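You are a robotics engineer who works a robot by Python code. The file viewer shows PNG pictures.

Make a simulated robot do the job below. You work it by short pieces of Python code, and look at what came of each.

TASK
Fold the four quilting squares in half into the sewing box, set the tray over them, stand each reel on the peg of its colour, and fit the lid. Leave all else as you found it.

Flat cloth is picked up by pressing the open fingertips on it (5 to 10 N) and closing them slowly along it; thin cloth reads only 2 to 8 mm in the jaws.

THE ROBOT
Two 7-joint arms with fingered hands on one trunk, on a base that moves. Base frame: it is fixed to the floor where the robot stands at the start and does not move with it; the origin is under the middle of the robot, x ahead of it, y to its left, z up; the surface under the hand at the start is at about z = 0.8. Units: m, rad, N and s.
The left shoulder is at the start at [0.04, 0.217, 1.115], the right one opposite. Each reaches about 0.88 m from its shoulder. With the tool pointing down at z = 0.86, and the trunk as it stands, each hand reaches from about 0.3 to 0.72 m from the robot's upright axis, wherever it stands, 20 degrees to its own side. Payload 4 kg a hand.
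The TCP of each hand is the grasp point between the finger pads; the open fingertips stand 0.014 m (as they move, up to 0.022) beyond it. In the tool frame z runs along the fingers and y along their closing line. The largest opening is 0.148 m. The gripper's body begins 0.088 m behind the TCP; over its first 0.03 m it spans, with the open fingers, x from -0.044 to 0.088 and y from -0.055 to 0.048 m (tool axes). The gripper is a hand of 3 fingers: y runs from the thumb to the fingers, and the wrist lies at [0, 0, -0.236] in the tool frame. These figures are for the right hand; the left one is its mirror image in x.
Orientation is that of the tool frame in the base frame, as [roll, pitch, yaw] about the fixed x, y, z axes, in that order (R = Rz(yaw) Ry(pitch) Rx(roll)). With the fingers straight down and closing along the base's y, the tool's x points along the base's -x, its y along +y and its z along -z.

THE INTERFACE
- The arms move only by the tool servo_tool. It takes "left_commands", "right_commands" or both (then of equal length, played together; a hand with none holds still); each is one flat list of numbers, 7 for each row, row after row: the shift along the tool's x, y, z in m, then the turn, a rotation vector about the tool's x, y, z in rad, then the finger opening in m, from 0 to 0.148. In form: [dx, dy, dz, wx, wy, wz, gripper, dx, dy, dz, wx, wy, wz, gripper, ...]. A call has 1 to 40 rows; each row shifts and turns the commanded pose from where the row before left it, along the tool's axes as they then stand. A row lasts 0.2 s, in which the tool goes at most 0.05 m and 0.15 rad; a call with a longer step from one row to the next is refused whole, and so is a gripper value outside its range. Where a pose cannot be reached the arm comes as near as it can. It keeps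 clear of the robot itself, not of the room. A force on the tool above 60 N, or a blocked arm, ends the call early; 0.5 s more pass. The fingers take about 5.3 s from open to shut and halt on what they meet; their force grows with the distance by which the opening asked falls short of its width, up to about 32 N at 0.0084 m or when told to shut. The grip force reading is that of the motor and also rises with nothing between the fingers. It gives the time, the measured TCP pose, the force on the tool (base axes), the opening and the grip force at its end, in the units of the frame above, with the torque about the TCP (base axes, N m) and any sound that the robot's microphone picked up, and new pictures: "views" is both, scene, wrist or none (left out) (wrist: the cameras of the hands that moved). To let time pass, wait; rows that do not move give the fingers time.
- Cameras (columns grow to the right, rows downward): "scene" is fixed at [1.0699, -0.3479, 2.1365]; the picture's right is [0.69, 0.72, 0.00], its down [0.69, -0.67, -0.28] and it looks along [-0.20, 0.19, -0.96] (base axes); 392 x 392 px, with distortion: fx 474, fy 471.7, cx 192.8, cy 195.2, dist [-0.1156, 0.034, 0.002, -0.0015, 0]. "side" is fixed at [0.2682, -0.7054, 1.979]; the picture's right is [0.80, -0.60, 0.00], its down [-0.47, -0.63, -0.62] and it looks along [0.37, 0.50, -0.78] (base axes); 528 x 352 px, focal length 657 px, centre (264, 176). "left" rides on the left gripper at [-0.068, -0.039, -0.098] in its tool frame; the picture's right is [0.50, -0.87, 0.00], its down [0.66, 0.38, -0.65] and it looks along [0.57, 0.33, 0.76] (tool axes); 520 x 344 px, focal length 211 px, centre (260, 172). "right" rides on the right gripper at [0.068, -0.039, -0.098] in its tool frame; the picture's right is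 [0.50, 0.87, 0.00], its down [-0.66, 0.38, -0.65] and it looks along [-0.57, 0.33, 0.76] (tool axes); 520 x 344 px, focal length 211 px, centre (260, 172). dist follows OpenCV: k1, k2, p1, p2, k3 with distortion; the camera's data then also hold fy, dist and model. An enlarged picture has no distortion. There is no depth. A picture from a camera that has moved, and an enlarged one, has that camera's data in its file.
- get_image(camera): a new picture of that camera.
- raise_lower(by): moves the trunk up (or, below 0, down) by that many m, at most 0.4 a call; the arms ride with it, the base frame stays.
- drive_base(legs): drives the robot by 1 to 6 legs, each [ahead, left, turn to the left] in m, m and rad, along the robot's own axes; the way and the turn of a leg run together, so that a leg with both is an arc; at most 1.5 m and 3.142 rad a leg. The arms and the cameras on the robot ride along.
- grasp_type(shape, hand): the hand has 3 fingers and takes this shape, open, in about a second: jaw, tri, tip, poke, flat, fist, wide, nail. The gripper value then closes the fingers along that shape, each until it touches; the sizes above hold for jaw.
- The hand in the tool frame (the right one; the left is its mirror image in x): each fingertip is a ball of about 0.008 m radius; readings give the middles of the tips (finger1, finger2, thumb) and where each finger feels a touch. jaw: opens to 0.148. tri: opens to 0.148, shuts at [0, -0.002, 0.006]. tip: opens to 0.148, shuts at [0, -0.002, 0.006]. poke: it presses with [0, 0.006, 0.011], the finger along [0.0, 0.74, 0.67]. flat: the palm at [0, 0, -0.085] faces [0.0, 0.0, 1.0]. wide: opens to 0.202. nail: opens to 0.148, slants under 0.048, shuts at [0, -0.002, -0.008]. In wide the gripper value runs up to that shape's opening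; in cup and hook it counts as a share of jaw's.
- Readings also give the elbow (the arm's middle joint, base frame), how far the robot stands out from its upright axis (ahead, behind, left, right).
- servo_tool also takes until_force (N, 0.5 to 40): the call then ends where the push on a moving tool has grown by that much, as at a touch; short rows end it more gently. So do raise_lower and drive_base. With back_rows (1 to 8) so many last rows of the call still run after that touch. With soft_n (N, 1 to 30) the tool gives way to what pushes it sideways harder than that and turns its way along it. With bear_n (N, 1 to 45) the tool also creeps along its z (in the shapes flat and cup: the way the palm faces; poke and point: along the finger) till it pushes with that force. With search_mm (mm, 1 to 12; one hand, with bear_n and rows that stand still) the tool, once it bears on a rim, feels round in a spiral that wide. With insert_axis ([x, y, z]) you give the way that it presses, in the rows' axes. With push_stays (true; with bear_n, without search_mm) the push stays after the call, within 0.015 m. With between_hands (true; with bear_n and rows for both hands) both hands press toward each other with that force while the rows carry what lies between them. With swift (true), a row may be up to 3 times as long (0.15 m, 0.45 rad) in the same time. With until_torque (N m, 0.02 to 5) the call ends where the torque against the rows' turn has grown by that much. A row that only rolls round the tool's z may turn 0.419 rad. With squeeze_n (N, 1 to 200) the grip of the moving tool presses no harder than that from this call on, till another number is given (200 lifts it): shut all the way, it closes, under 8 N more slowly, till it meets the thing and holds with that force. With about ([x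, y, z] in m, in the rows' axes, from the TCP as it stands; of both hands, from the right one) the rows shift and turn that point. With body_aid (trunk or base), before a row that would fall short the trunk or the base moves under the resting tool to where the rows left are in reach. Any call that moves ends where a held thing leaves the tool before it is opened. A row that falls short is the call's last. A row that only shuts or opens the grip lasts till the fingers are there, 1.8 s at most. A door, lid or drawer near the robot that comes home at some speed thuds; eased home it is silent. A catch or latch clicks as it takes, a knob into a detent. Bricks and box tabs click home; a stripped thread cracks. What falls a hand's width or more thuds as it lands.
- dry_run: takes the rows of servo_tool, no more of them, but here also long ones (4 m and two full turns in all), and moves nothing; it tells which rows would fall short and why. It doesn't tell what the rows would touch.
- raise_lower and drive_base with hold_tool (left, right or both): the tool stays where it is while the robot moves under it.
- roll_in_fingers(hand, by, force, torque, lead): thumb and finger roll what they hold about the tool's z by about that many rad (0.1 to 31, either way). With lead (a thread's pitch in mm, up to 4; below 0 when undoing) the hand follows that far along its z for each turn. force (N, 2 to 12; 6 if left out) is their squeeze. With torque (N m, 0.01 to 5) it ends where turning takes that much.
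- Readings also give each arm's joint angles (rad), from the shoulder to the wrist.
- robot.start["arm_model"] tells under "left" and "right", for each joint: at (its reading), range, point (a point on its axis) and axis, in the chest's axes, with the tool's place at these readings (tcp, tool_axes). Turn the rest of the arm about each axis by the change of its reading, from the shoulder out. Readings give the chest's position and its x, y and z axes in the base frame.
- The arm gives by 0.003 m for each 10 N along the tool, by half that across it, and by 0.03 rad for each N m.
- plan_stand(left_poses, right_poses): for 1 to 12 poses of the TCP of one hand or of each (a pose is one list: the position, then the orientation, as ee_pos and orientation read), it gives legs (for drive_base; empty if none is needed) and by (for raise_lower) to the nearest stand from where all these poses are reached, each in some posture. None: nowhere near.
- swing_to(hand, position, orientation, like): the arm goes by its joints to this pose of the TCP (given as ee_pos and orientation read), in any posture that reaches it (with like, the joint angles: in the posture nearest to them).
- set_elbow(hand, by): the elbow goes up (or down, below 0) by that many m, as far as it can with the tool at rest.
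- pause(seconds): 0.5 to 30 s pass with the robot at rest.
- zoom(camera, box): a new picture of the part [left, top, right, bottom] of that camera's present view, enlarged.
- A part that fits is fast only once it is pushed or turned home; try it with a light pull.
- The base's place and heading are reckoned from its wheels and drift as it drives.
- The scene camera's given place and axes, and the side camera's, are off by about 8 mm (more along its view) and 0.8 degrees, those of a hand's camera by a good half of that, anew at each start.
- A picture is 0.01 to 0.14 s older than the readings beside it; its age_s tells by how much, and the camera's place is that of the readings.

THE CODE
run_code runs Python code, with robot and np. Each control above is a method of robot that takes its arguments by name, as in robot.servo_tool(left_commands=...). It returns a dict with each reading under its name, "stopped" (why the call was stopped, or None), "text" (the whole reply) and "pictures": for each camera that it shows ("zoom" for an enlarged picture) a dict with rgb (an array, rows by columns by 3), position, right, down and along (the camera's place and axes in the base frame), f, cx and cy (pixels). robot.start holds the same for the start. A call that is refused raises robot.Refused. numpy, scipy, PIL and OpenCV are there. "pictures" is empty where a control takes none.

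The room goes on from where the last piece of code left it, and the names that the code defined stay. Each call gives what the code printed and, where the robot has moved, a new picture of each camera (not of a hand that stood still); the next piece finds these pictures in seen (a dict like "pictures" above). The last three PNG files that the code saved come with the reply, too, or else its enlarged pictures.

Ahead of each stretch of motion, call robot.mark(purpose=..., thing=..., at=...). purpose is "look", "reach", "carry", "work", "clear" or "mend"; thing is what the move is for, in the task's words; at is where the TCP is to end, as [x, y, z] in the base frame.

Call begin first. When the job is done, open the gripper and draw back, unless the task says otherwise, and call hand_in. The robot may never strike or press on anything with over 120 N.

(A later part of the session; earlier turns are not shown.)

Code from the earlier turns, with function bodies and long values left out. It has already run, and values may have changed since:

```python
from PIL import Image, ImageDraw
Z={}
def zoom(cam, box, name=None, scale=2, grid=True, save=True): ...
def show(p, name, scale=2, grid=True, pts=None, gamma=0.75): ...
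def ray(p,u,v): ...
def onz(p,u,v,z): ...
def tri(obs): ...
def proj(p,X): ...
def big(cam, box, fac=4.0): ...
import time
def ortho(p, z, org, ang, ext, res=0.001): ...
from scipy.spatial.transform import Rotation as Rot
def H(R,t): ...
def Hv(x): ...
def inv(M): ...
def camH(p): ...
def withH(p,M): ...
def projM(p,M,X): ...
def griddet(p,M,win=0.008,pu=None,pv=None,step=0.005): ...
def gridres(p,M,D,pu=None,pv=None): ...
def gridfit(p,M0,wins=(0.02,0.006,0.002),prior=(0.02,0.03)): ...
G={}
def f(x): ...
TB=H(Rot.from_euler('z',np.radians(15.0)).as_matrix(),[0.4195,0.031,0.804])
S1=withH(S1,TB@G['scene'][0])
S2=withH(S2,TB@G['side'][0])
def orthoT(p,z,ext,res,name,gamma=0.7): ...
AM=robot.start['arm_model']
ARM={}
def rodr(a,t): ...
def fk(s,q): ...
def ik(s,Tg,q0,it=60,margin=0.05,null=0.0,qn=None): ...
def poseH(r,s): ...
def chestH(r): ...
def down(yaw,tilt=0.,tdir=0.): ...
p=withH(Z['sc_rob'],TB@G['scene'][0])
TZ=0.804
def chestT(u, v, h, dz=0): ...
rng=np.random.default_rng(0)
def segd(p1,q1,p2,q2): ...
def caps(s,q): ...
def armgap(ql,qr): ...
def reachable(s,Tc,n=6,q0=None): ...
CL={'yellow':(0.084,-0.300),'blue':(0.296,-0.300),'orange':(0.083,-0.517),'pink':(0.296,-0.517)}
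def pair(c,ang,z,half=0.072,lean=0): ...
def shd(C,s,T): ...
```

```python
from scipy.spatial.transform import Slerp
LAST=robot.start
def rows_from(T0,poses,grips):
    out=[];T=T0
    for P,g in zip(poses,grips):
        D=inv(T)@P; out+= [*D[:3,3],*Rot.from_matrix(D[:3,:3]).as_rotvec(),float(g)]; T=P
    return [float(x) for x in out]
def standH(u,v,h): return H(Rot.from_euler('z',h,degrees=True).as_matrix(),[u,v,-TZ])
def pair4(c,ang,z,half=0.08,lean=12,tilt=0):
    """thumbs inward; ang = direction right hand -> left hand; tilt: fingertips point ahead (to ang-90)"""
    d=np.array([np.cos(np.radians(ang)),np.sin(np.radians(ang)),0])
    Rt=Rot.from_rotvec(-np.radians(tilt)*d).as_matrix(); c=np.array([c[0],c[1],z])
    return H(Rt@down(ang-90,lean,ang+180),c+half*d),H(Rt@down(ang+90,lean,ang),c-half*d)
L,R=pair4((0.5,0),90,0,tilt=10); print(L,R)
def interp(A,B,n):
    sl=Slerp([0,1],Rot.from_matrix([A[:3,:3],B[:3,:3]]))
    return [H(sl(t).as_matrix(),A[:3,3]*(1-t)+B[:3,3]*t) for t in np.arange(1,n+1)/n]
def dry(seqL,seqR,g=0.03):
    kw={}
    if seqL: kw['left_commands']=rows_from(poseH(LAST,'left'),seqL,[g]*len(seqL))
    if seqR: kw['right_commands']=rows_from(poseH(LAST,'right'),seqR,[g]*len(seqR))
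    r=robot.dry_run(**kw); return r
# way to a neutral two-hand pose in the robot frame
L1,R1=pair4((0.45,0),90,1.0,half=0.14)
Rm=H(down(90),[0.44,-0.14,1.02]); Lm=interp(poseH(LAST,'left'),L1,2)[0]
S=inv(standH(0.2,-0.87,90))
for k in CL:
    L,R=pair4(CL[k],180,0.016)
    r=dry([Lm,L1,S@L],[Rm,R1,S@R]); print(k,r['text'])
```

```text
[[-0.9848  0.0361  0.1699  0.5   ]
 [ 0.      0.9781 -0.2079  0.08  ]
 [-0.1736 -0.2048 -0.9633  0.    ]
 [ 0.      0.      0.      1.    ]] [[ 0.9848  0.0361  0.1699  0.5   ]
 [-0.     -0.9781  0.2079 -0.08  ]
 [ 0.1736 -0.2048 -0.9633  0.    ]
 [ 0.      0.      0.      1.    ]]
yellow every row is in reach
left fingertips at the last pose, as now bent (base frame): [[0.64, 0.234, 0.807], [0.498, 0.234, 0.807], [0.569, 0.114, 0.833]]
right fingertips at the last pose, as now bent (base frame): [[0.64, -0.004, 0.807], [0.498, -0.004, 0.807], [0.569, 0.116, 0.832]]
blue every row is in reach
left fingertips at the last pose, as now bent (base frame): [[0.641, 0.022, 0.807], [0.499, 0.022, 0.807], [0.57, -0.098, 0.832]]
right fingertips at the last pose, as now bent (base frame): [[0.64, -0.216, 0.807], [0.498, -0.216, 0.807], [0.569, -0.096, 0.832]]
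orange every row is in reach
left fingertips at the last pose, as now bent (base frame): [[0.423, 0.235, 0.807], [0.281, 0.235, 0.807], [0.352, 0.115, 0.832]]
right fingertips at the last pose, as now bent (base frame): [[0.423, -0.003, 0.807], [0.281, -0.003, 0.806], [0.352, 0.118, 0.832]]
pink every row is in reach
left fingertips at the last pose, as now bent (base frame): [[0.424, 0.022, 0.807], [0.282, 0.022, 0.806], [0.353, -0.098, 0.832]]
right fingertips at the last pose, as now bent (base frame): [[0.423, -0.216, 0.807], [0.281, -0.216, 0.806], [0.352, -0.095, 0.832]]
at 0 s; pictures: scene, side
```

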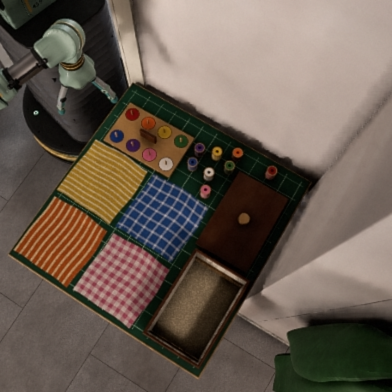

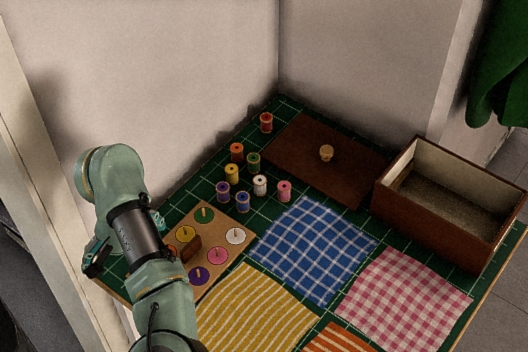

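```python
def short(r): return ' / '.join(l for l in r['text'].split('\n') if 'fingertips' not in l)[:420]
L,R=pair4((0.45,0),90,0.9,half=0.03,lean=0); print('collide test:',short(dry([Lm,L1,L],[Rm,R1,R])))
for st in [(0.2,-0.87,90),(0.27,-0.86,80),(0.25,-0.86,72),(0.2,-0.86,65),(0.2,-0.87,55)]:
    S=inv(standH(*st)); print(st)
    for k in CL:
        L,R=pair4(CL[k],180,0.016)
        print('  ',k,short(dry([Lm,L1,S@L],[Rm,R1,S@R]))[:200])
    a=pair4((0.42,-0.474),135,0.25); b=pair4((0.47,-0.474),90,0.25,lean=8); c=pair4((0.47,-0.474),90,0.11,lean=5); d=pair4((0.55,-0.474),90,0.045,lean=5,tilt=10)
    print('   box',short(dry([Lm,L1]+[S@x[0] for x in (a,b,c,d)],[Rm,R1]+[S@x[1] for x in (a,b,c,d)])))
```

```text
collide test: left hand would fall short: row 3 (row 3: the arm would meet the other arm; short by 0.023 m and 0.035 rad; another posture of the arm reaches the last pose; with body_aid the robot looks for a place from which the rows are in reach) / right hand would fall short: row 3 (row 3: the arm would meet the other arm; short by 0.011 m and 0.017 rad; another posture of the arm reaches the last pose; with body_aid the robot l
(0.2, -0.87, 90)
   yellow every row is in reach
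   blue every row is in reach
   orange every row is in reach
   pink every row is in reach
   box left hand would fall short: row 4, 5, 6 (row 4: joint 2 at its end (1 is at the shoulder); short by 0.069 m and 0.506 rad; no clear posture reaches the last pose from here; it does with the base 0.0 m ahead and -0.2 to the left and the trunk moved by 0.15; with body_aid the robot looks for a place from which the rows are in reach) / right hand would fall short: row 5, 6 (row 5: joint 4 at its end (1 is at the shoulde
(0.27, -0.86, 80)
   yellow every row is in reach
   blue every row is in reach
   orange every row is in reach
   pink every row is in reach
   box every row is in reach
(0.25, -0.86, 72)
   yellow right hand would fall short: row 3 (row 3: joint 2 at its end (1 is at the shoulder); short by 0.02 m and 0.017 rad; no clear posture reaches the last pose from here; it does with the base 0.1 m ahead
   blue every row is in reach
   orange left hand would fall short: row 3 (row 3: joint 4 at its end (1 is at the shoulder); short by 0.038 m and 0.035 rad; the last pose is in reach with the trunk moved by 0.05 m; with body_aid the robot l
   pink every row is in reach
   box every row is in reach
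(0.2, -0.86, 65)
   yellow right hand would fall short: row 3 (row 3: joint 2 at its end (1 is at the shoulder); short by 0.032 m and 0.035 rad; no clear posture reaches the last pose from here; it does with the base 0.1 m ahea
   blue every row is in reach
   orange left hand would fall short: row 3 (row 3: joint 4 at its end (1 is at the shoulder); short by 0.124 m and 0.157 rad; the last pose is in reach with the trunk moved by 0.1 m; with body_aid the robot lo
   pink every row is in reach
   box every row is in reach
(0.2, -0.87, 55)
   yellow right hand would fall short: row 3 (row 3: joint 2 at its end (1 is at the shoulder); short by 0.104 m and 0.122 rad; no clear posture reaches the last pose from here; it does with the base 0.141 m ah
   blue right hand would fall short: row 3 (row 3: joint 2 at its end (1 is at the shoulder); short by 0.022 m and 0.035 rad; no clear posture reaches the last pose from here; it does with the base 0.1 m ahea
   orange left hand would fall short: row 3 (row 3: joint 4 at its end (1 is at the shoulder); short by 0.194 m and 0.297 rad; the last pose is in reach with the trunk moved by 0.1 m; with body_aid the robot lo
   pink left hand would fall short: row 3 (row 3: joint 4 at its end (1 is at the shoulder); short by 0.051 m and 0.14 rad; the last pose is in reach with the trunk moved by 0.1 m; with body_aid the robot loo
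   box every row is in reach
at 0 s; pictures: scene, side
```

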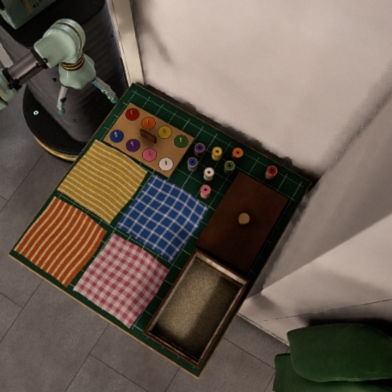

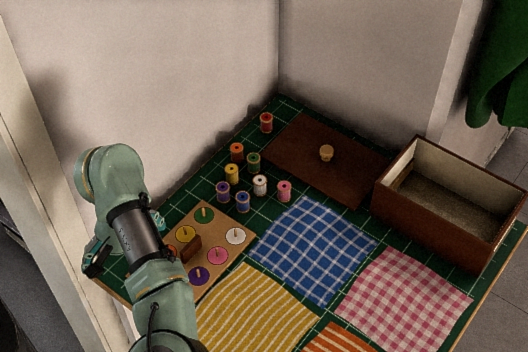

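```python
def okall(st,dz=0):
    S=H(np.eye(3),[0,0,-dz])@inv(standH(*st)); res=''
    for k in CL:
        L,R=pair4(CL[k],180,0.016); La,Ra=pair4(CL[k],180,0.2)
        t=dry([Lm,L1,S@L,S@La],[Rm,R1,S@R,S@Ra])['text']; res+=k[0] if t.startswith('every') else '-'
    seq=[pair4((0.3,-0.45),180,0.25),pair4((0.42,-0.474),135,0.25),pair4((0.47,-0.474),90,0.25,lean=8),pair4((0.47,-0.474),90,0.11,lean=5),pair4((0.55,-0.474),90,0.045,lean=5,tilt=10)]
    t=dry([Lm,L1]+[S@x[0] for x in seq],[Rm,R1]+[S@x[1] for x in seq])['text']; res+='B' if t.startswith('every') else '-'
    return res
t0=time.time()
for dz in (0,0.05):
  for v in (-0.86,):
    for h in (74,78,82,86):
        print(dz,v,h,[ (u,okall((u,v,h),dz)) for u in (0.21,0.24,0.27,0.30)],round(time.time()-t0))
a=orthoT(S1,1.1,(0.3,1.1,-0.9,0.1),0.002,''); b=orthoT(S2,1.1,(0.3,1.1,-0.9,0.1),0.002,'')
Image.fromarray(np.hstack([np.array(a),np.array(b)])).save('coat.png')
show(S2,'S2',scale=1)
```

```text
0 -0.86 74 [(0.21, 'yb-pB'), (0.24, '-b-pB'), (0.27, '-bo-B'), (0.3, '-bo-B')] 4
0 -0.86 78 [(0.21, 'yb-p-'), (0.24, 'ybopB'), (0.27, '-bopB'), (0.3, '-bopB')] 7
0 -0.86 82 [(0.21, 'ybop-'), (0.24, 'ybop-'), (0.27, 'ybopB'), (0.3, 'ybopB')] 10
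0 -0.86 86 [(0.21, 'ybop-'), (0.24, 'ybop-'), (0.27, 'ybop-'), (0.3, 'ybop-')] 15
0.05 -0.86 74 [(0.21, 'yb-pB'), (0.24, '-b-pB'), (0.27, '-bo-B'), (0.3, '-bo-B')] 19
0.05 -0.86 78 [(0.21, 'yb-p-'), (0.24, 'ybopB'), (0.27, '-bopB'), (0.3, '-bopB')] 22
0.05 -0.86 82 [(0.21, 'ybop-'), (0.24, 'ybop-'), (0.27, 'ybopB'), (0.3, 'ybopB')] 25
0.05 -0.86 86 [(0.21, 'ybop-'), (0.24, 'ybop-'), (0.27, 'ybop-'), (0.3, 'ybop-')] 30
at 0 s; pictures: scene, side, coat.png, S2.png
```

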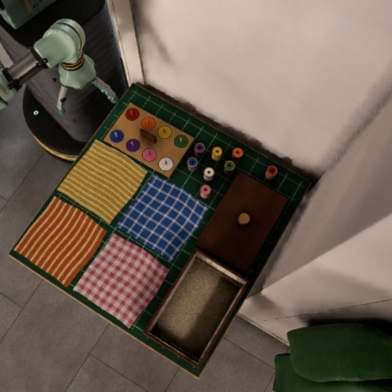

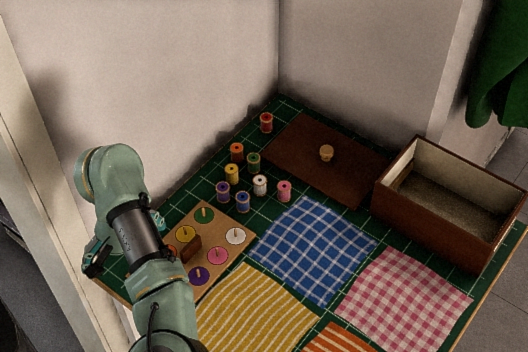

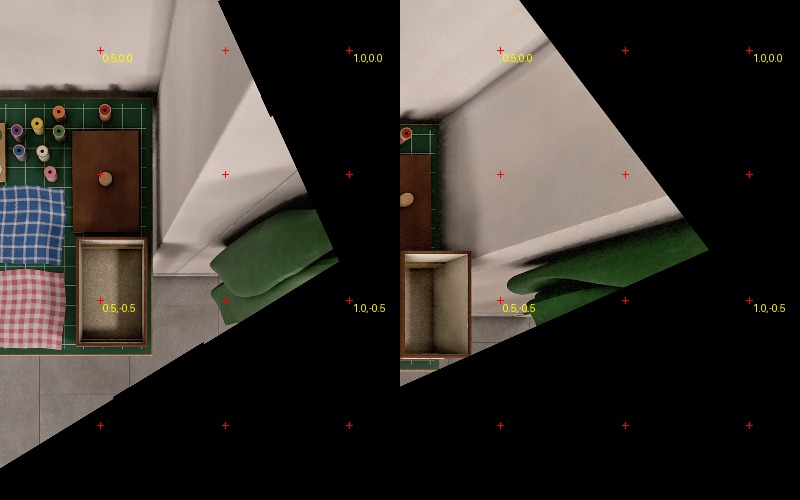

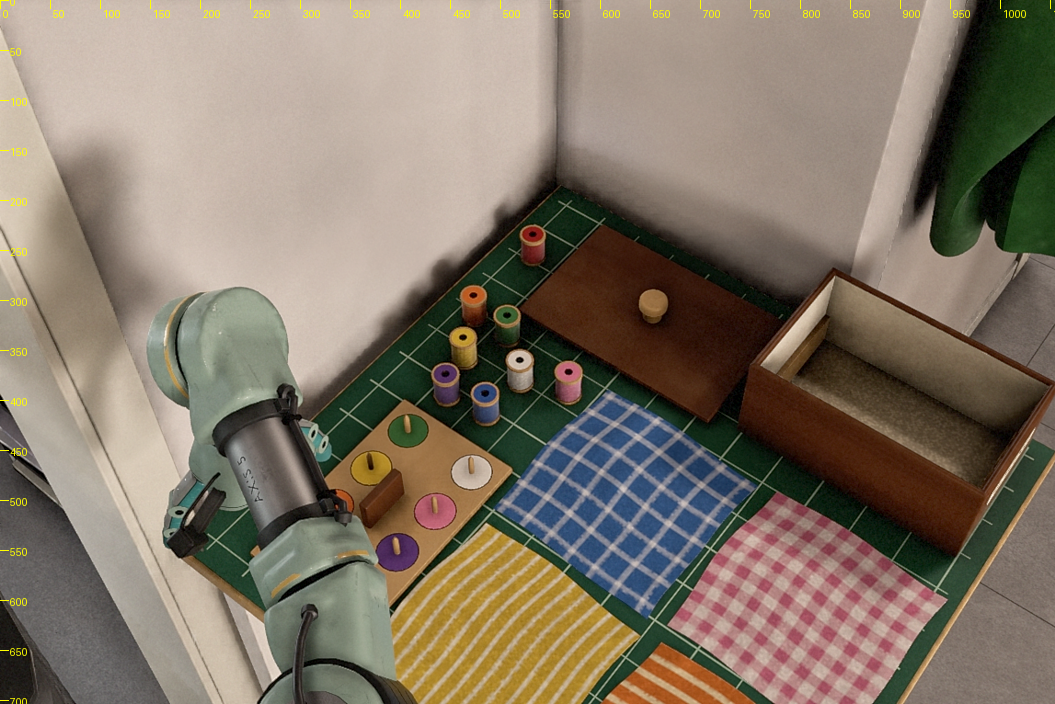

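```python
def twist(a,b):
    th=np.radians(b[2]-a[2]); h=np.radians(a[2])+th/2; d=np.array(b[:2])-np.array(a[:2])
    k=np.sinc(th/2/np.pi); return [float((np.cos(h)*d[0]+np.sin(h)*d[1])/k),float((-np.sin(h)*d[0]+np.cos(h)*d[1])/k),float(th)]
def along(a,w,t):
    th=w[2]*t; h=np.radians(a[2])+th/2; k=np.sinc(th/2/np.pi)*t
    return (a[0]+k*(np.cos(h)*w[0]-np.sin(h)*w[1]),a[1]+k*(np.sin(h)*w[0]+np.cos(h)*w[1]),a[2]+np.degrees(th))
OBS={'wall':([-0.06,0.04,-1],[0.7,0.17,2]),'back':([0.64,-0.37,-1],[1.5,0.1,2]),'coat':([0.75,-0.56,0],[1.3,-0.36,1]),
     'table':([-0.027,-0.63,-0.03],[0.623,0.028,0.0]),'box':([0.437,-0.602,0],[0.604,-0.347,0.118])}
def boxd(P,b): return np.linalg.norm(np.maximum(np.maximum(np.array(b[0])-P,P-np.array(b[1])),0),axis=-1)
def roomgap(C,s,q,names=('wall','back','coat'),extra=0):
    out={}
    for n in names:
        g=9
        for a,b,r in caps(s,q):
            P=a+(b-a)*np.linspace(0,1,8)[:,None]; P=P@C[:3,:3].T+C[:3,3]; g=min(g,boxd(P,OBS[n]).min()-r)
        out[n]=round(float(g),3)
    return out
s0=(-0.412,0.078,-15.2); s1=(-0.5,-0.4,35)
w=twist(s0,s1); print(w)
for t in np.linspace(0,1,9):
    st=along(s0,w,t); C=chestT(*st)
    print(np.round(st,2),[roomgap(C,s,LAST[s+'_joint angles'],('wall',)) for s in ARM])
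S=inv(standH(0.27,-0.86,80))
for ang,lean in ((90,12),(90,10)):
    seq=[pair4((0.3,-0.45),135,0.2),pair4(CL['pink'],ang,0.1,lean=lean),pair4(CL['pink'],ang,0.016,lean=lean)]
    print(short(dry([Lm,L1]+[S@x[0] for x in seq],[Rm,R1]+[S@x[1] for x in seq])))
```

```text
[-0.17439658243909564, -0.47066301523308063, 0.8761552845011534]
[ -0.41   0.08 -15.2 ] [{'wall': 0.064}, {'wall': 0.116}]
[-0.45  0.03 -8.92] [{'wall': 0.071}, {'wall': 0.127}]
[-0.47 -0.03 -2.65] [{'wall': 0.073}, {'wall': 0.14}]
[-0.49 -0.09  3.62] [{'wall': 0.067}, {'wall': 0.155}]
[-0.51 -0.15  9.9 ] [{'wall': 0.058}, {'wall': 0.171}]
[-0.52 -0.21 16.18] [{'wall': 0.069}, {'wall': 0.188}]
[-0.52 -0.28 22.45] [{'wall': 0.089}, {'wall': 0.206}]
[-0.51 -0.34 28.73] [{'wall': 0.119}, {'wall': 0.224}]
[-0.5 -0.4 35. ] [{'wall': 0.161}, {'wall': 0.242}]
every row is in reach
every row is in reach
at 0 s; pictures: scene, side
```

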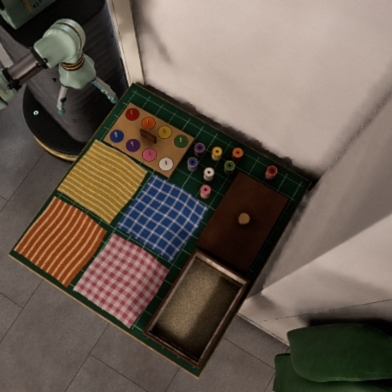

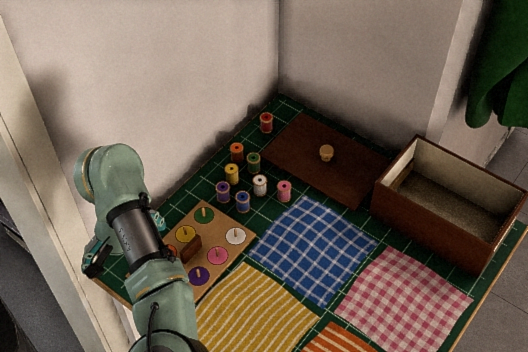

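```python
OBS['wall']=([-0.06,0.04,-1],[0.7,0.185,2])
s1=(-0.56,-0.36,42)
w=twist(s0,s1); print(w)
tipsL=(poseH(LAST,'left')@np.c_[np.array(LAST['left_fingertips']),np.ones(3)].T)
gmin=9
for t in np.linspace(0,1,13):
    st=along(s0,w,t); C=chestT(*st)
    g=roomgap(C,'left',LAST['left_joint angles'],('wall',))['wall']; g2=boxd((standH(*st)@tipsL).T[:,:3],OBS['wall']).min()-0.01
    gmin=min(gmin,g,g2); print(np.round(st,2),g,round(g2,3))
def brief(r,sides=('left','right')):
    global LAST
    LAST=r
    print('t',r['time'],'stopped:',r['stopped'],'| robot',r.get('robot x, y, heading'))
    for s in sides:
        print(' ',s,'pos',np.round(r[s+'_ee_pos'],4),'F',r[s+'_wrist_force'],'T',r[s+'_wrist_torque'],'w',r[s+'_grip_width'],'gf',r[s+'_gripper_force'],'q',r[s+'_joint angles'],'elb',r[s+'_elbow'])
    known=('time','left_','right_','trunk travel','robot x','stands out','chest ')
    for l in r['text'].split('\n'):
        if not l.startswith(known) or 'touch' in l: print('  >>',l)
if gmin>0.035:
    robot.mark(purpose='reach',thing='blue quilting square',at=[0.78,-0.18,0.82])
    r=robot.drive_base(legs=[w]); brief(r)
    x,y,h=r['robot x, y, heading']; print((inv(TB)@[x,y,0,1])[:2],np.degrees(h)-15)
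```

```text
[-0.25597474932212827, -0.4085323545715378, 0.9983283321407566]
[ -0.41   0.08 -15.2 ] 0.049 0.043
[ -0.44   0.05 -10.43] 0.067 0.06
[-0.47  0.02 -5.67] 0.08 0.073
[-0.49 -0.01 -0.9 ] 0.09 0.082
[-0.51 -0.05  3.87] 0.096 0.088
[-0.53 -0.08  8.63] 0.101 0.093
[-0.54 -0.12 13.4 ] 0.117 0.113
[-0.55 -0.16 18.17] 0.142 0.141
[-0.56 -0.2  22.93] 0.168 0.175
[-0.57 -0.24 27.7 ] 0.197 0.212
[-0.57 -0.28 32.47] 0.231 0.249
[-0.57 -0.32 37.23] 0.266 0.288
[-0.56 -0.36 42.  ] 0.303 0.326
t 3.4 stopped: None | robot [-0.0207, -0.4715, 1.029]
  left pos [-0.091   0.1448  0.9758] F [0.0, 0.3, -0.2] T [-0.06, 0.01, 0.01] w 0.1478 gf 0.0 q [1.744, 1.038, -1.499, 1.653, -2.257, 2.225, -1.733] elb [-0.331, 0.009, 1.153]
  right pos [ 0.3144 -0.1657  1.0314] F [0.2, -0.3, -1.0] T [0.06, 0.04, 0.01] w 0.1478 gf 0.1 q [1.822, 0.565, -1.395, 1.904, -2.066, 2.241, 2.162] elb [0.495, -0.37, 1.201]
  >> cut short: leg 1
[-0.5553 -0.3714] 43.9573571189617
at 3 s; pictures: scene, right, left, side
```

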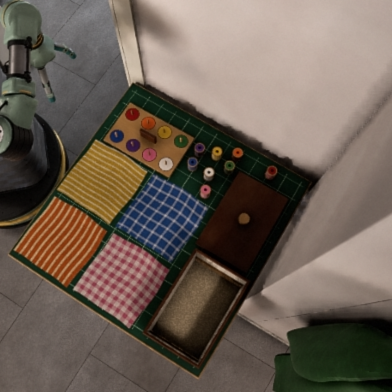

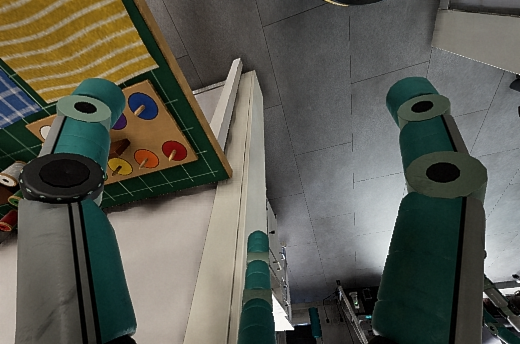

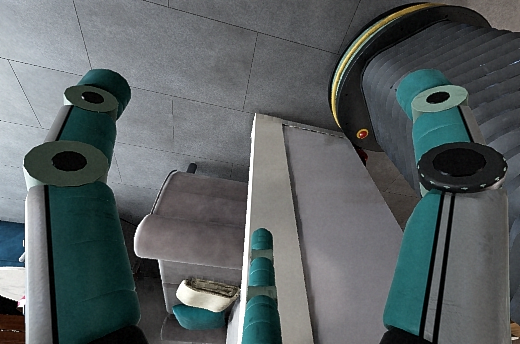

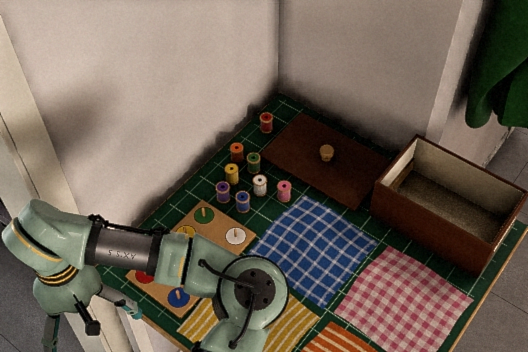

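```python
print(r['text'])
PL=big('left',[0,0,520,344],2); PR=big('right',[0,0,520,344],3); PS=withH(big('scene',[0,0,200,300],2.5),TB@G['scene'][0])
ext=(-2.0,0.7,-1.6,0.9)
orthoT(PL,0,ext,0.003,'').save('fl_left.png')
orthoT(PS,0,ext,0.003,'').save('fl_scene.png')
show(PL,'pl',scale=1)
M,D,e=gridfit(PR,inv(TB)@camH(PR)); Tk=camH(PR)@inv(M)
print(len(D),e.std(),Tk[:3,3],np.degrees(Rot.from_matrix(Tk[:3,:3]).as_euler('xyz')))
```

```text
time: 3.4
left_ee_pos: [-0.091, 0.1448, 0.9758]
left_orientation: [-3.14, -0.002, -2.115]
left_wrist_force: [0.0, 0.3, -0.2]
left_wrist_torque: [-0.06, 0.01, 0.01]
left_grip_width: 0.1478
left_gripper_force: 0.0
left_shape: jaw
left_fingertips: [[-0.0714, 0.0408, 0.0064], [0.071, 0.041, 0.0067], [-0.0004, -0.0824, 0.0066]]
left_joint angles: [1.744, 1.038, -1.499, 1.653, -2.257, 2.225, -1.733]
left_elbow: [-0.331, 0.009, 1.153]
right_ee_pos: [0.3144, -0.1657, 1.0314]
right_orientation: [-3.142, -0.002, -2.119]
right_wrist_force: [0.2, -0.3, -1.0]
right_wrist_torque: [0.06, 0.04, 0.01]
right_grip_width: 0.1478
right_gripper_force: 0.1
right_shape: jaw
right_fingertips: [[0.0711, 0.0407, 0.0063], [-0.071, 0.0407, 0.0064], [-0.0006, -0.0822, 0.0052]]
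right_joint angles: [1.822, 0.565, -1.395, 1.904, -2.066, 2.241, 2.162]
right_elbow: [0.495, -0.37, 1.201]
trunk travel left (down, up): [-0.285, 0.221]
robot x, y, heading: [-0.0207, -0.4715, 1.029]
stands out: [0.58, 0.28, 0.58, 0.45]
chest position: [-0.017, -0.4667, 1.1139]
chest axes: [[0.5185, 0.8551, -0.0039], [-0.8551, 0.5185, -0.0005], [0.0016, 0.0036, 1.0]]
cut short: leg 1
158 0.00013728340589352567 [0.4149 0.031  0.808 ] [ 0.1978  0.0131 15.728 ]
at 3 s; pictures: fl_left.png, fl_scene.png, pl.png
```

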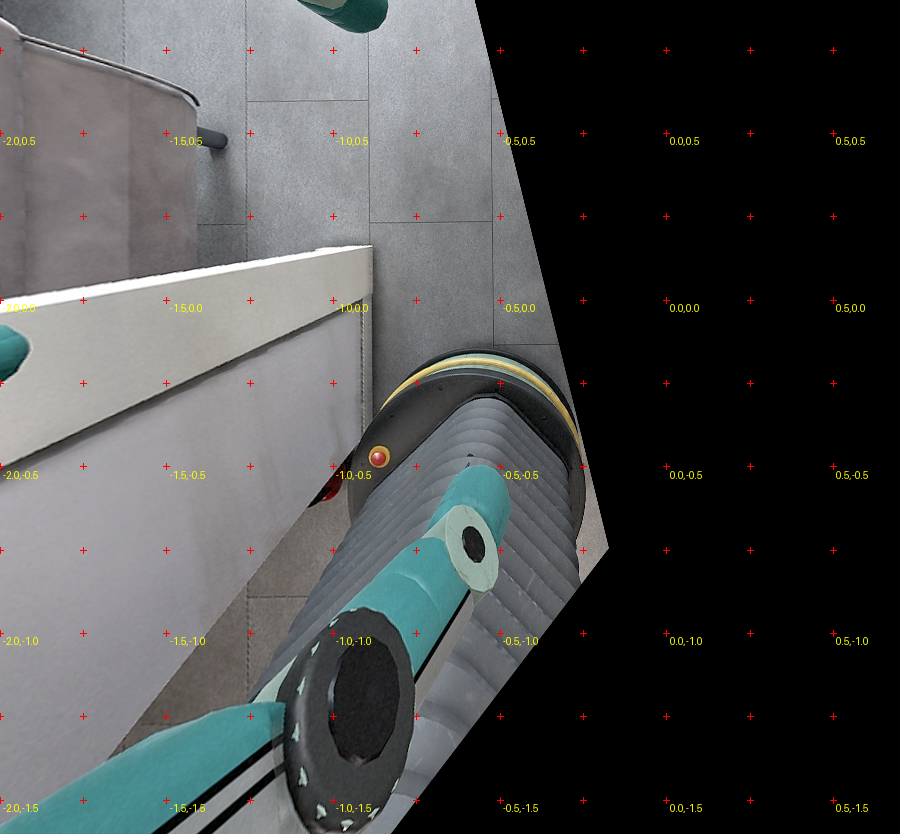

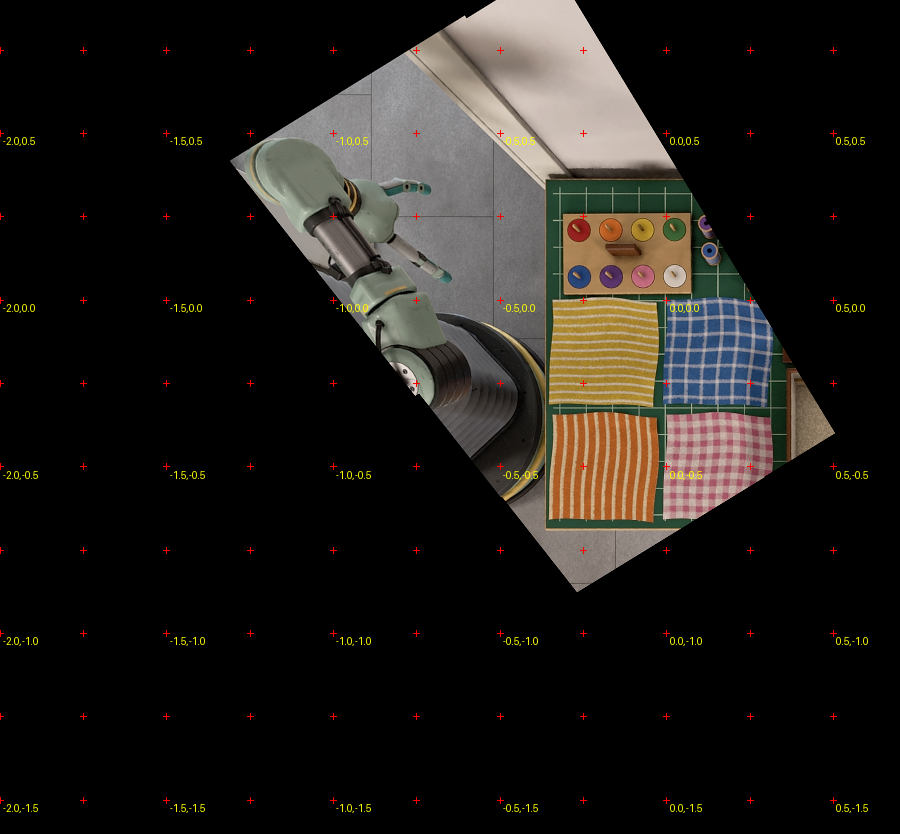

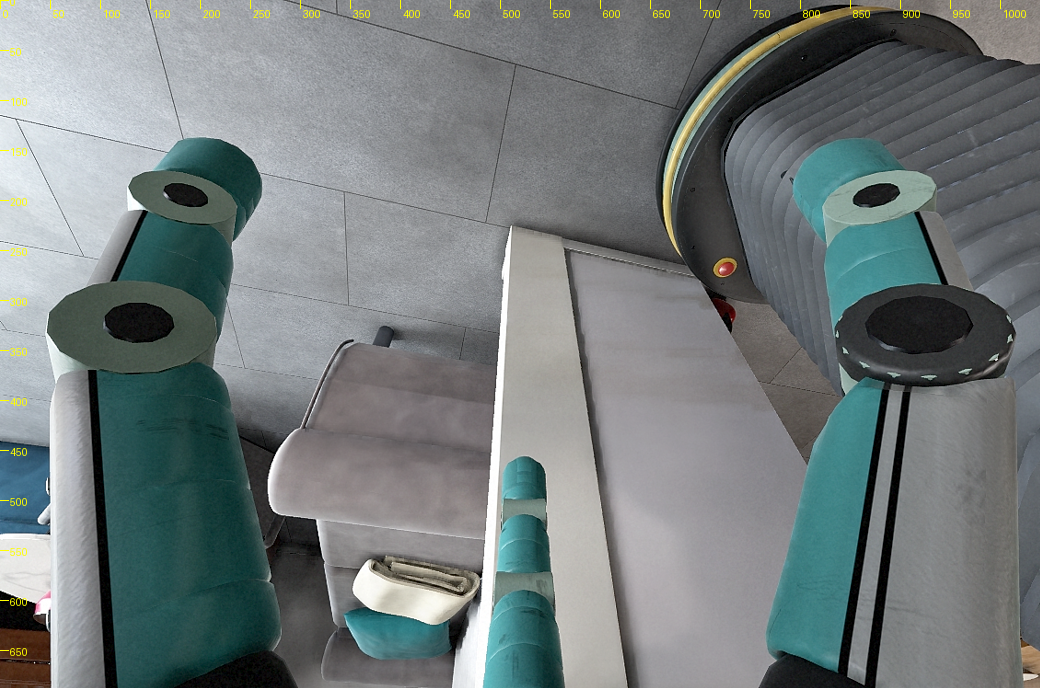

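```python
from scipy.interpolate import BSpline
TB=H(Rot.from_euler('z',np.radians(15.73)).as_matrix(),[0.4149,0.031,0.804])
def dense(way,N=400,round_=0.5):
    """way: list of poses; corners are rounded by smoothing along the way"""
    n=len(way)-1; s=np.linspace(0,n,N+1)
    P=np.stack([np.interp(s,np.arange(n+1),[w[i,3] for w in way]) for i in range(3)],1)
    Q=Slerp(np.arange(n+1),Rot.from_matrix([w[:3,:3] for w in way]))(s).as_quat()
    for i in range(1,len(Q)):
        if Q[i]@Q[i-1]<0: Q[i]*=-1
    X=np.c_[P,Q]
    k=int(round_*N/n/2)
    if n>1 and k>0:
        Xp=np.r_[2*X[0]-X[k:0:-1],X,2*X[-1]-X[-2:-k-2:-1]]; ker=np.ones(2*k+1)/(2*k+1)
        X=np.stack([np.convolve(Xp[:,i],ker,'valid') for i in range(7)],1)
    return s,X[:,:3],Rot.from_quat(X[:,3:])
def plan(ways,grips,vmax=0.04,wmax=0.13,round_=0.6,ramp=3,vend=None):
    """ways {side:[poses incl. start]}, grips {side:[values at the way points]} -> {side:(poses,grips)}"""
    Dn={s:dense(w,round_=round_) for s,w in ways.items()}
    sv=next(iter(Dn.values()))[0]
    vm=np.interp(sv[1:],np.arange(len(vmax)),vmax) if np.ndim(vmax) else vmax
    c=np.max([np.maximum(np.linalg.norm(np.diff(P,axis=0),axis=1)/vm,(R[:-1].inv()*R[1:]).magnitude()/wmax) for _,P,R in Dn.values()],0)+1e-7
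    cum=np.r_[0,np.cumsum(c)]; L=cum[-1]
    n=1
    while True:
        i=np.arange(1,n+1); v=np.minimum(1,np.minimum(i/ramp,(n+1-i)/ramp))
        if v.sum()>=L: break
        n+=1
    t=np.cumsum(v)/v.sum()*L; idx=np.interp(t,cum,np.arange(len(cum)))
    out={}
    for s,(sv,P,R) in Dn.items():
        Pi=np.stack([np.interp(idx,np.arange(len(P)),P[:,k]) for k in range(3)],1); Ri=Slerp(np.arange(len(P)),R)(np.clip(idx,0,len(P)-1)).as_matrix()
        g=grips[s]; gi=np.interp(np.interp(idx,np.arange(len(P)),sv),np.arange(len(g)),g) if np.ndim(g) else np.full(n,g)
        out[s]=([H(a,b) for a,b in zip(Ri,Pi)],list(gi))
    return out
def cur(s): return poseH(LAST,s)
def curT(s): return inv(TB)@cur(s)
def track(pl,names=('wall','back','coat')):
    C=chestH(LAST); out={}
    for s,(Ps,_) in pl.items():
        q=np.array(LAST[s+'_joint angles']); g={n:9 for n in names}
        for P in Ps:
            q,e=ik(s,inv(C)@P,q,margin=0.02); gg=roomgap(inv(TB)@C,s,q,names)
            g={n:min(g[n],gg[n]) for n in names}
        out[s]=(np.round(q,2),np.round((inv(TB)@C@np.r_[fk(s,q)[1][3],1])[:3],3),g)
    return out
LOG=[]
def run(pl,check=True,dryonly=False,start=None,**kw):
    n=len(next(iter(pl.values()))[0])
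    cmd={s+'_commands':rows_from((start or {}).get(s,cur(s)),*pl[s]) for s in pl}
    assert n<=40,n
    if check:
        t=robot.dry_run(**cmd)
        if dryonly or not t['text'].startswith('every'):
            print('DRY',n,'rows:',short(t)); 
            if not t['text'].startswith('every') and not dryonly: raise RuntimeError('would fall short')
            return t
    r=robot.servo_tool(**cmd,**kw); LOG.append(r); print(n,'rows'); brief(r,tuple(pl)); return r
OBS['rear']=([-1.5,-0.42,-1],[-0.875,0.18,2])
x,y,h=LAST['robot x, y, heading']; RB=H(Rot.from_euler('z',h).as_matrix(),[x,y,0])
L1,R1=pair4((0.43,0.0),90,1.0,half=0.11)
Lm=interp(cur('left'),RB@L1,2)[0]; Rm=RB@H(down(90),[0.43,-0.135,1.02])
pl=plan({'left':[cur('left'),Lm,RB@L1],'right':[cur('right'),Rm,RB@R1]},{'left':0.04,'right':0.04})
print(track(pl,('wall','rear'))); run(pl,dryonly=True)
```

```text
{'left': (array([ 1.56,  0.63, -1.15,  1.98, -2.13,  2.17, -0.93]), array([-0.575,  0.173,  0.319]), {'wall': 0.174, 'rear': 0.095}), 'right': (array([ 1.86,  0.66, -1.57,  1.98, -1.77,  1.73, -0.78]), array([-0.025, -0.443,  0.398]), {'wall': 0.127, 'rear': 0.444})}
DRY 27 rows: every row is in reach
at 3 s; pictures: scene, side
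```

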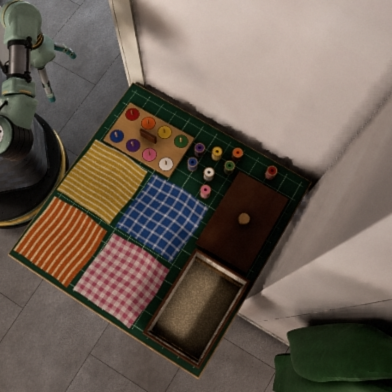

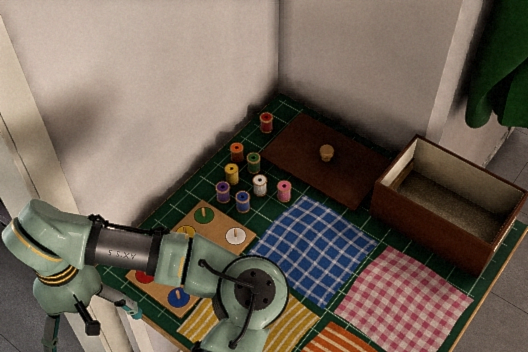

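```python
pl=plan({'left':[cur('left'),Lm,RB@L1],'right':[cur('right'),Rm,RB@R1]},{'left':0.045,'right':0.045})
r=run(pl)
for s in ARM: print(r[s+'_fingertips'], (inv(TB)@np.r_[r[s+'_elbow'],1])[:3])
print(r['stands out'],r['chest position'])
```

```text
27 rows
t 10.2 stopped: None | robot [-0.0207, -0.4715, 1.029]
  left pos [ 0.1074 -0.0478  1.0014] F [0.1, -0.4, -0.9] T [0.05, 0.02, 0.03] w 0.0444 gf 0.0 q [1.573, 0.628, -1.154, 2.005, -2.112, 2.162, -0.901] elb [-0.186, 0.042, 1.127]
  right pos [ 0.2961 -0.1607  1.0005] F [-0.3, 0.5, 0.6] T [-0.09, -0.05, 0.01] w 0.0469 gf 0.0 q [1.868, 0.668, -1.566, 1.997, -1.768, 1.737, -0.771] elb [0.512, -0.404, 1.204]
  >> left joints allow a turn about the tool's z of: [2.094, -4.363]
  >> right joints allow a turn about the tool's z of: [4.363, -2.094]
[[-0.0259, 0.0156, 0.0066], [0.0259, 0.0146, 0.0062], [-0.0001, -0.0301, 0.0058]] [-0.5754  0.1735  0.323 ]
[[0.0266, 0.0156, 0.0054], [-0.0262, 0.0146, 0.0054], [-0.0011, -0.0311, 0.0058]] [-0.0245 -0.445   0.4   ]
[0.52, 0.28, 0.48, 0.48] [-0.016, -0.4664, 1.114]
at 10 s; pictures: scene, right, left, side
```

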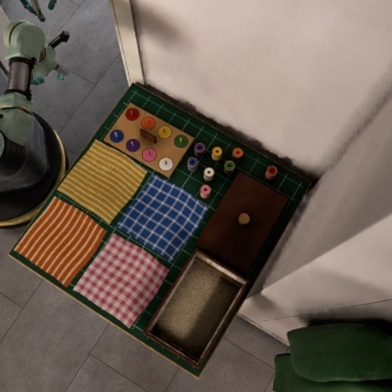

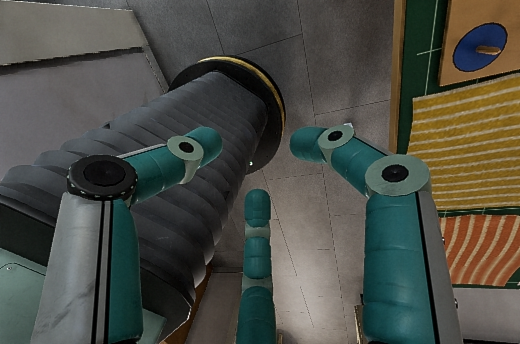

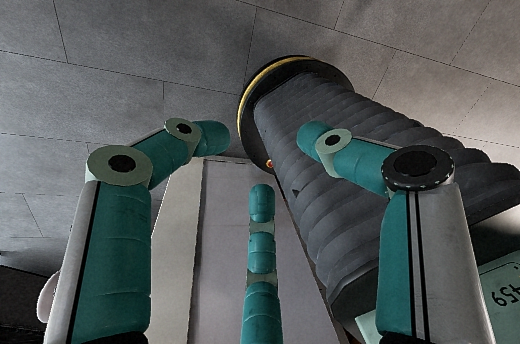

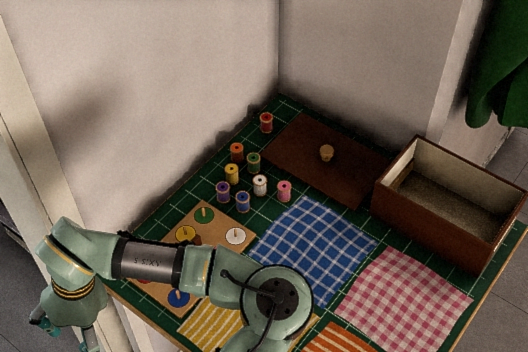

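```python
PR=big('right',[0,0,520,344],2.2); PL=big('left',[0,0,520,344],2.2)
ext=(-1.6,1.1,-2.4,0.3)
orthoT(PR,0,ext,0.003,'').save('fl_right.png')
show(PR,'pr',scale=1)
p=zoom('side',[0,200,200,352],'sd_hand')
HC=[('right',cur('right'),PR),('left',cur('left'),PL)]
```

```text
at 10 s; pictures: fl_right.png, pr.png, sd_hand.png
```

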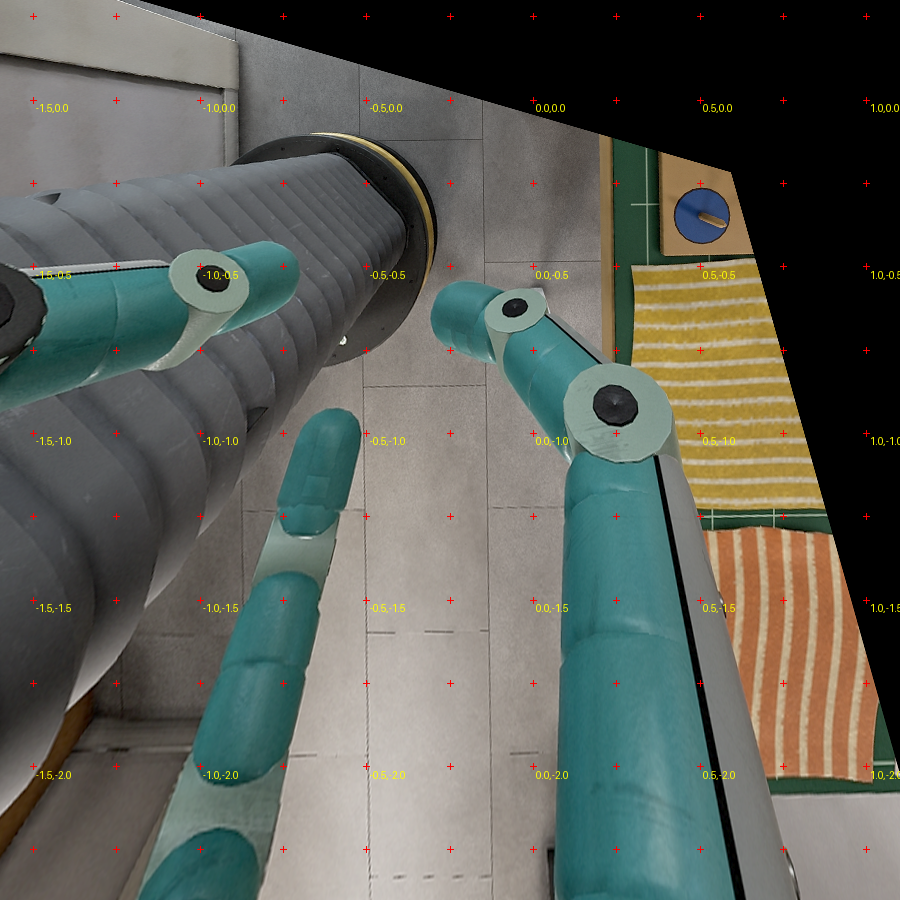

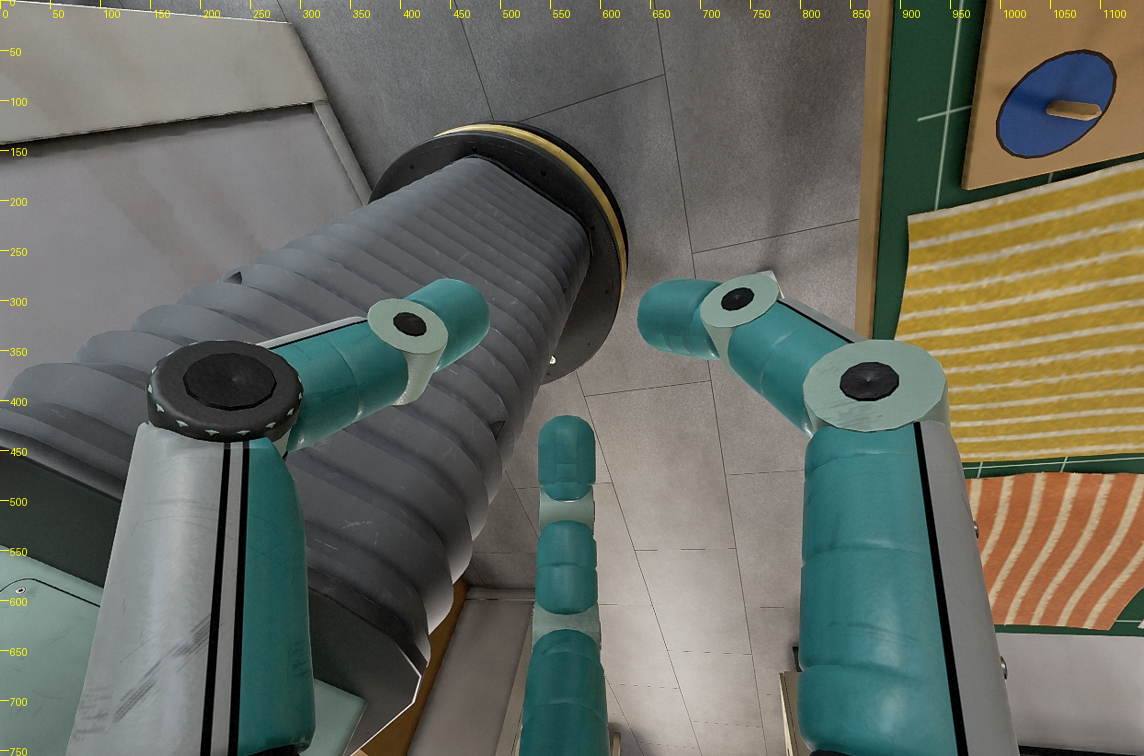

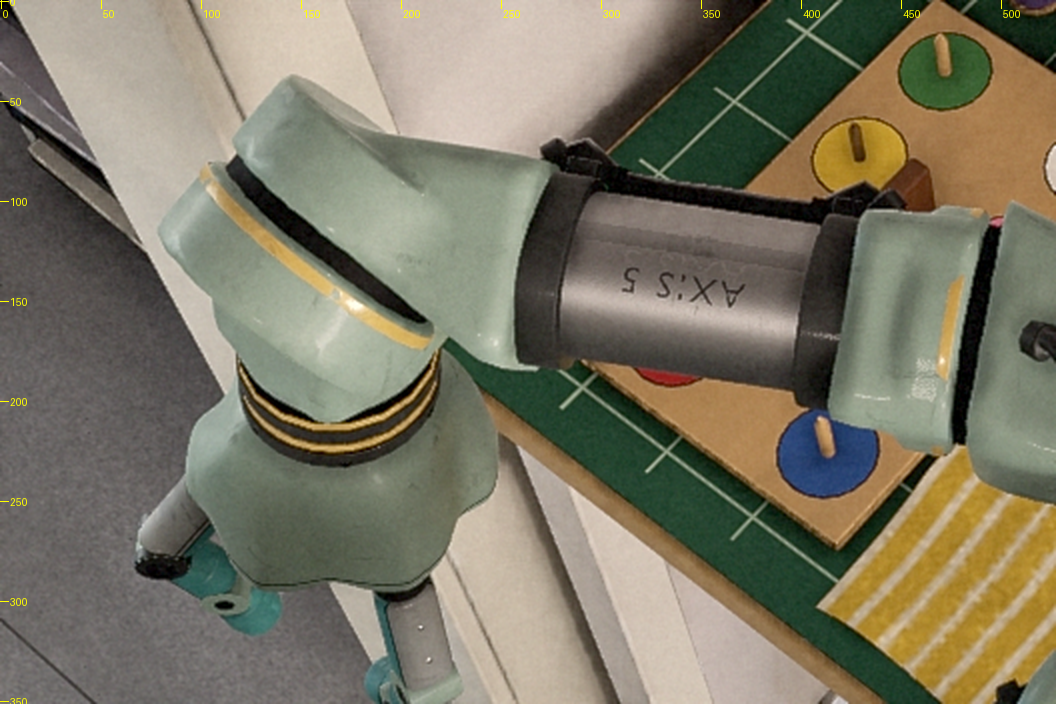

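```python
Ct=inv(cur('right'))@camH(PR); print(Ct)
pt=withH(PR,Ct)
def radial(pt,u,v,ang,off):
    a=np.radians(ang); e=np.array([np.cos(a),np.sin(a),0]); n=np.array([-np.sin(a),np.cos(a),0])
    o,d=ray(pt,u,v); sg=np.sign(o@n); X=o+d*(sg*off-o@n)/(d@n); return np.array([X@e,X[2]])
for off in (0.007,0.009):
    print('f1 pip',radial(pt,868,381,30,off),'edge',radial(pt,945,385,30,off),'dip',radial(pt,737,298,30,off),'edge',radial(pt,778,290,30,off))
    print('th pip',radial(pt,230,379,-90,off),'edge',radial(pt,150,400,-90,off),'dip',radial(pt,409,324,-90,off))
print('tips',radial(pt,672,313,30,0),radial(pt,456,311,-90,0))
print([proj(pt,t) for t in LAST['right_fingertips']])
def stand():
    x,y,h=LAST['robot x, y, heading']; M=inv(TB)@H(Rot.from_euler('z',h).as_matrix(),[x,y,0]); return (M[0,3],M[1,3],np.degrees(np.arctan2(M[1,0],M[0,0])))
s0=stand(); print(s0)
path=[s0,(-0.33,-0.83,58),(0.05,-1.0,80),(0.26,-0.865,80)]
legs=[twist(a,b) for a,b in zip(path[:-1],path[1:])]; print(legs)
for a,w in zip(path,legs):
    for t in np.linspace(0.2,1,5):
        st=along(a,w,t); C=chestT(*st); c=np.array([st[0],st[1],-0.01])
        print(np.round(st,2),'leg',round(min(np.linalg.norm(c[:2]-[0.005,-0.6]),np.linalg.norm(c[:2]-[0.59,-0.6]))-0.022-0.28,3),'col',round(boxd(c,OBS['table'])-0.19,3),[min(roomgap(C,s,LAST[s+'_joint angles'],('wall','back','coat','rear','box')).items(),key=lambda kv:kv[1]) for s in ARM])
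```

```text
[[ 0.4996 -0.6561 -0.5656  0.0689]
 [ 0.8662  0.3787  0.3259 -0.0392]
 [ 0.0004 -0.6528  0.7576 -0.0971]
 [ 0.      0.      0.      1.    ]]
f1 pip [ 0.0555 -0.045 ] edge [ 0.0629 -0.0501] dip [ 0.0446 -0.0122] edge [ 0.0521 -0.0153]
th pip [ 0.0598 -0.047 ] edge [ 0.0654 -0.0543] dip [ 0.0413 -0.0194]
f1 pip [ 0.055  -0.0467] edge [ 0.0622 -0.0516] dip [ 0.0444 -0.0149] edge [ 0.0517 -0.018 ]
th pip [ 0.0592 -0.0486] edge [ 0.0645 -0.0557] dip [ 0.0412 -0.0219]
tips [0.0298 0.003 ] [0.0329 0.0015]
[array([674.5803, 306.7814]), array([569.3435, 427.7842]), array([464.1965, 308.1102])]
(np.float64(-0.5555167465364222), np.float64(-0.36558823055124257), np.float64(43.227357118961706))
[[-0.2164351766535629, -0.4702907313984976, 0.25783125749541924], [-0.022667846526586266, -0.4182477276377077, 0.3839724354387525], [0.16941516396670347, -0.1833671241475281, 0.0]]
[-0.52 -0.46 46.18] leg 0.241 col 0.303 [('rear', 0.169), ('wall', 0.194)]
[-0.48 -0.56 49.14] leg 0.185 col 0.263 [('rear', 0.2), ('wall', 0.263)]
[-0.43 -0.65 52.09] leg 0.141 col 0.218 [('rear', 0.242), ('wall', 0.335)]
[-0.38 -0.74 55.05] leg 0.113 col 0.185 [('rear', 0.287), ('box', 0.354)]
[-0.33 -0.83 58.  ] leg 0.104 col 0.173 [('rear', 0.326), ('box', 0.341)]
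[-0.26 -0.88 62.4 ] leg 0.08 col 0.148 [('rear', 0.357), ('box', 0.31)]
[-0.19 -0.92 66.8 ] leg 0.067 col 0.137 [('rear', 0.393), ('box', 0.285)]
[-0.11 -0.95 71.2 ] leg 0.066 col 0.14 [('rear', 0.437), ('box', 0.268)]
[-0.03 -0.98 75.6 ] leg 0.078 col 0.158 [('box', 0.453), ('box', 0.248)]
[ 0.05 -1.   80.  ] leg 0.101 col 0.18 [('box', 0.411), ('box', 0.201)]
[ 0.09 -0.97 80.  ] leg 0.081 col 0.153 [('box', 0.369), ('box', 0.162)]
[ 0.13 -0.95 80.  ] leg 0.067 col 0.126 [('box', 0.328), ('box', 0.126)]
[ 0.18 -0.92 80.  ] leg 0.06 col 0.099 [('box', 0.288), ('coat', 0.085)]
[ 0.22 -0.89 80.  ] leg 0.059 col 0.072 [('box', 0.248), ('coat', 0.037)]
[ 0.26 -0.86 80.  ] leg 0.066 col 0.045 [('box', 0.208), ('coat', -0.008)]
at 10 s; pictures: none, as the robot has not moved
```

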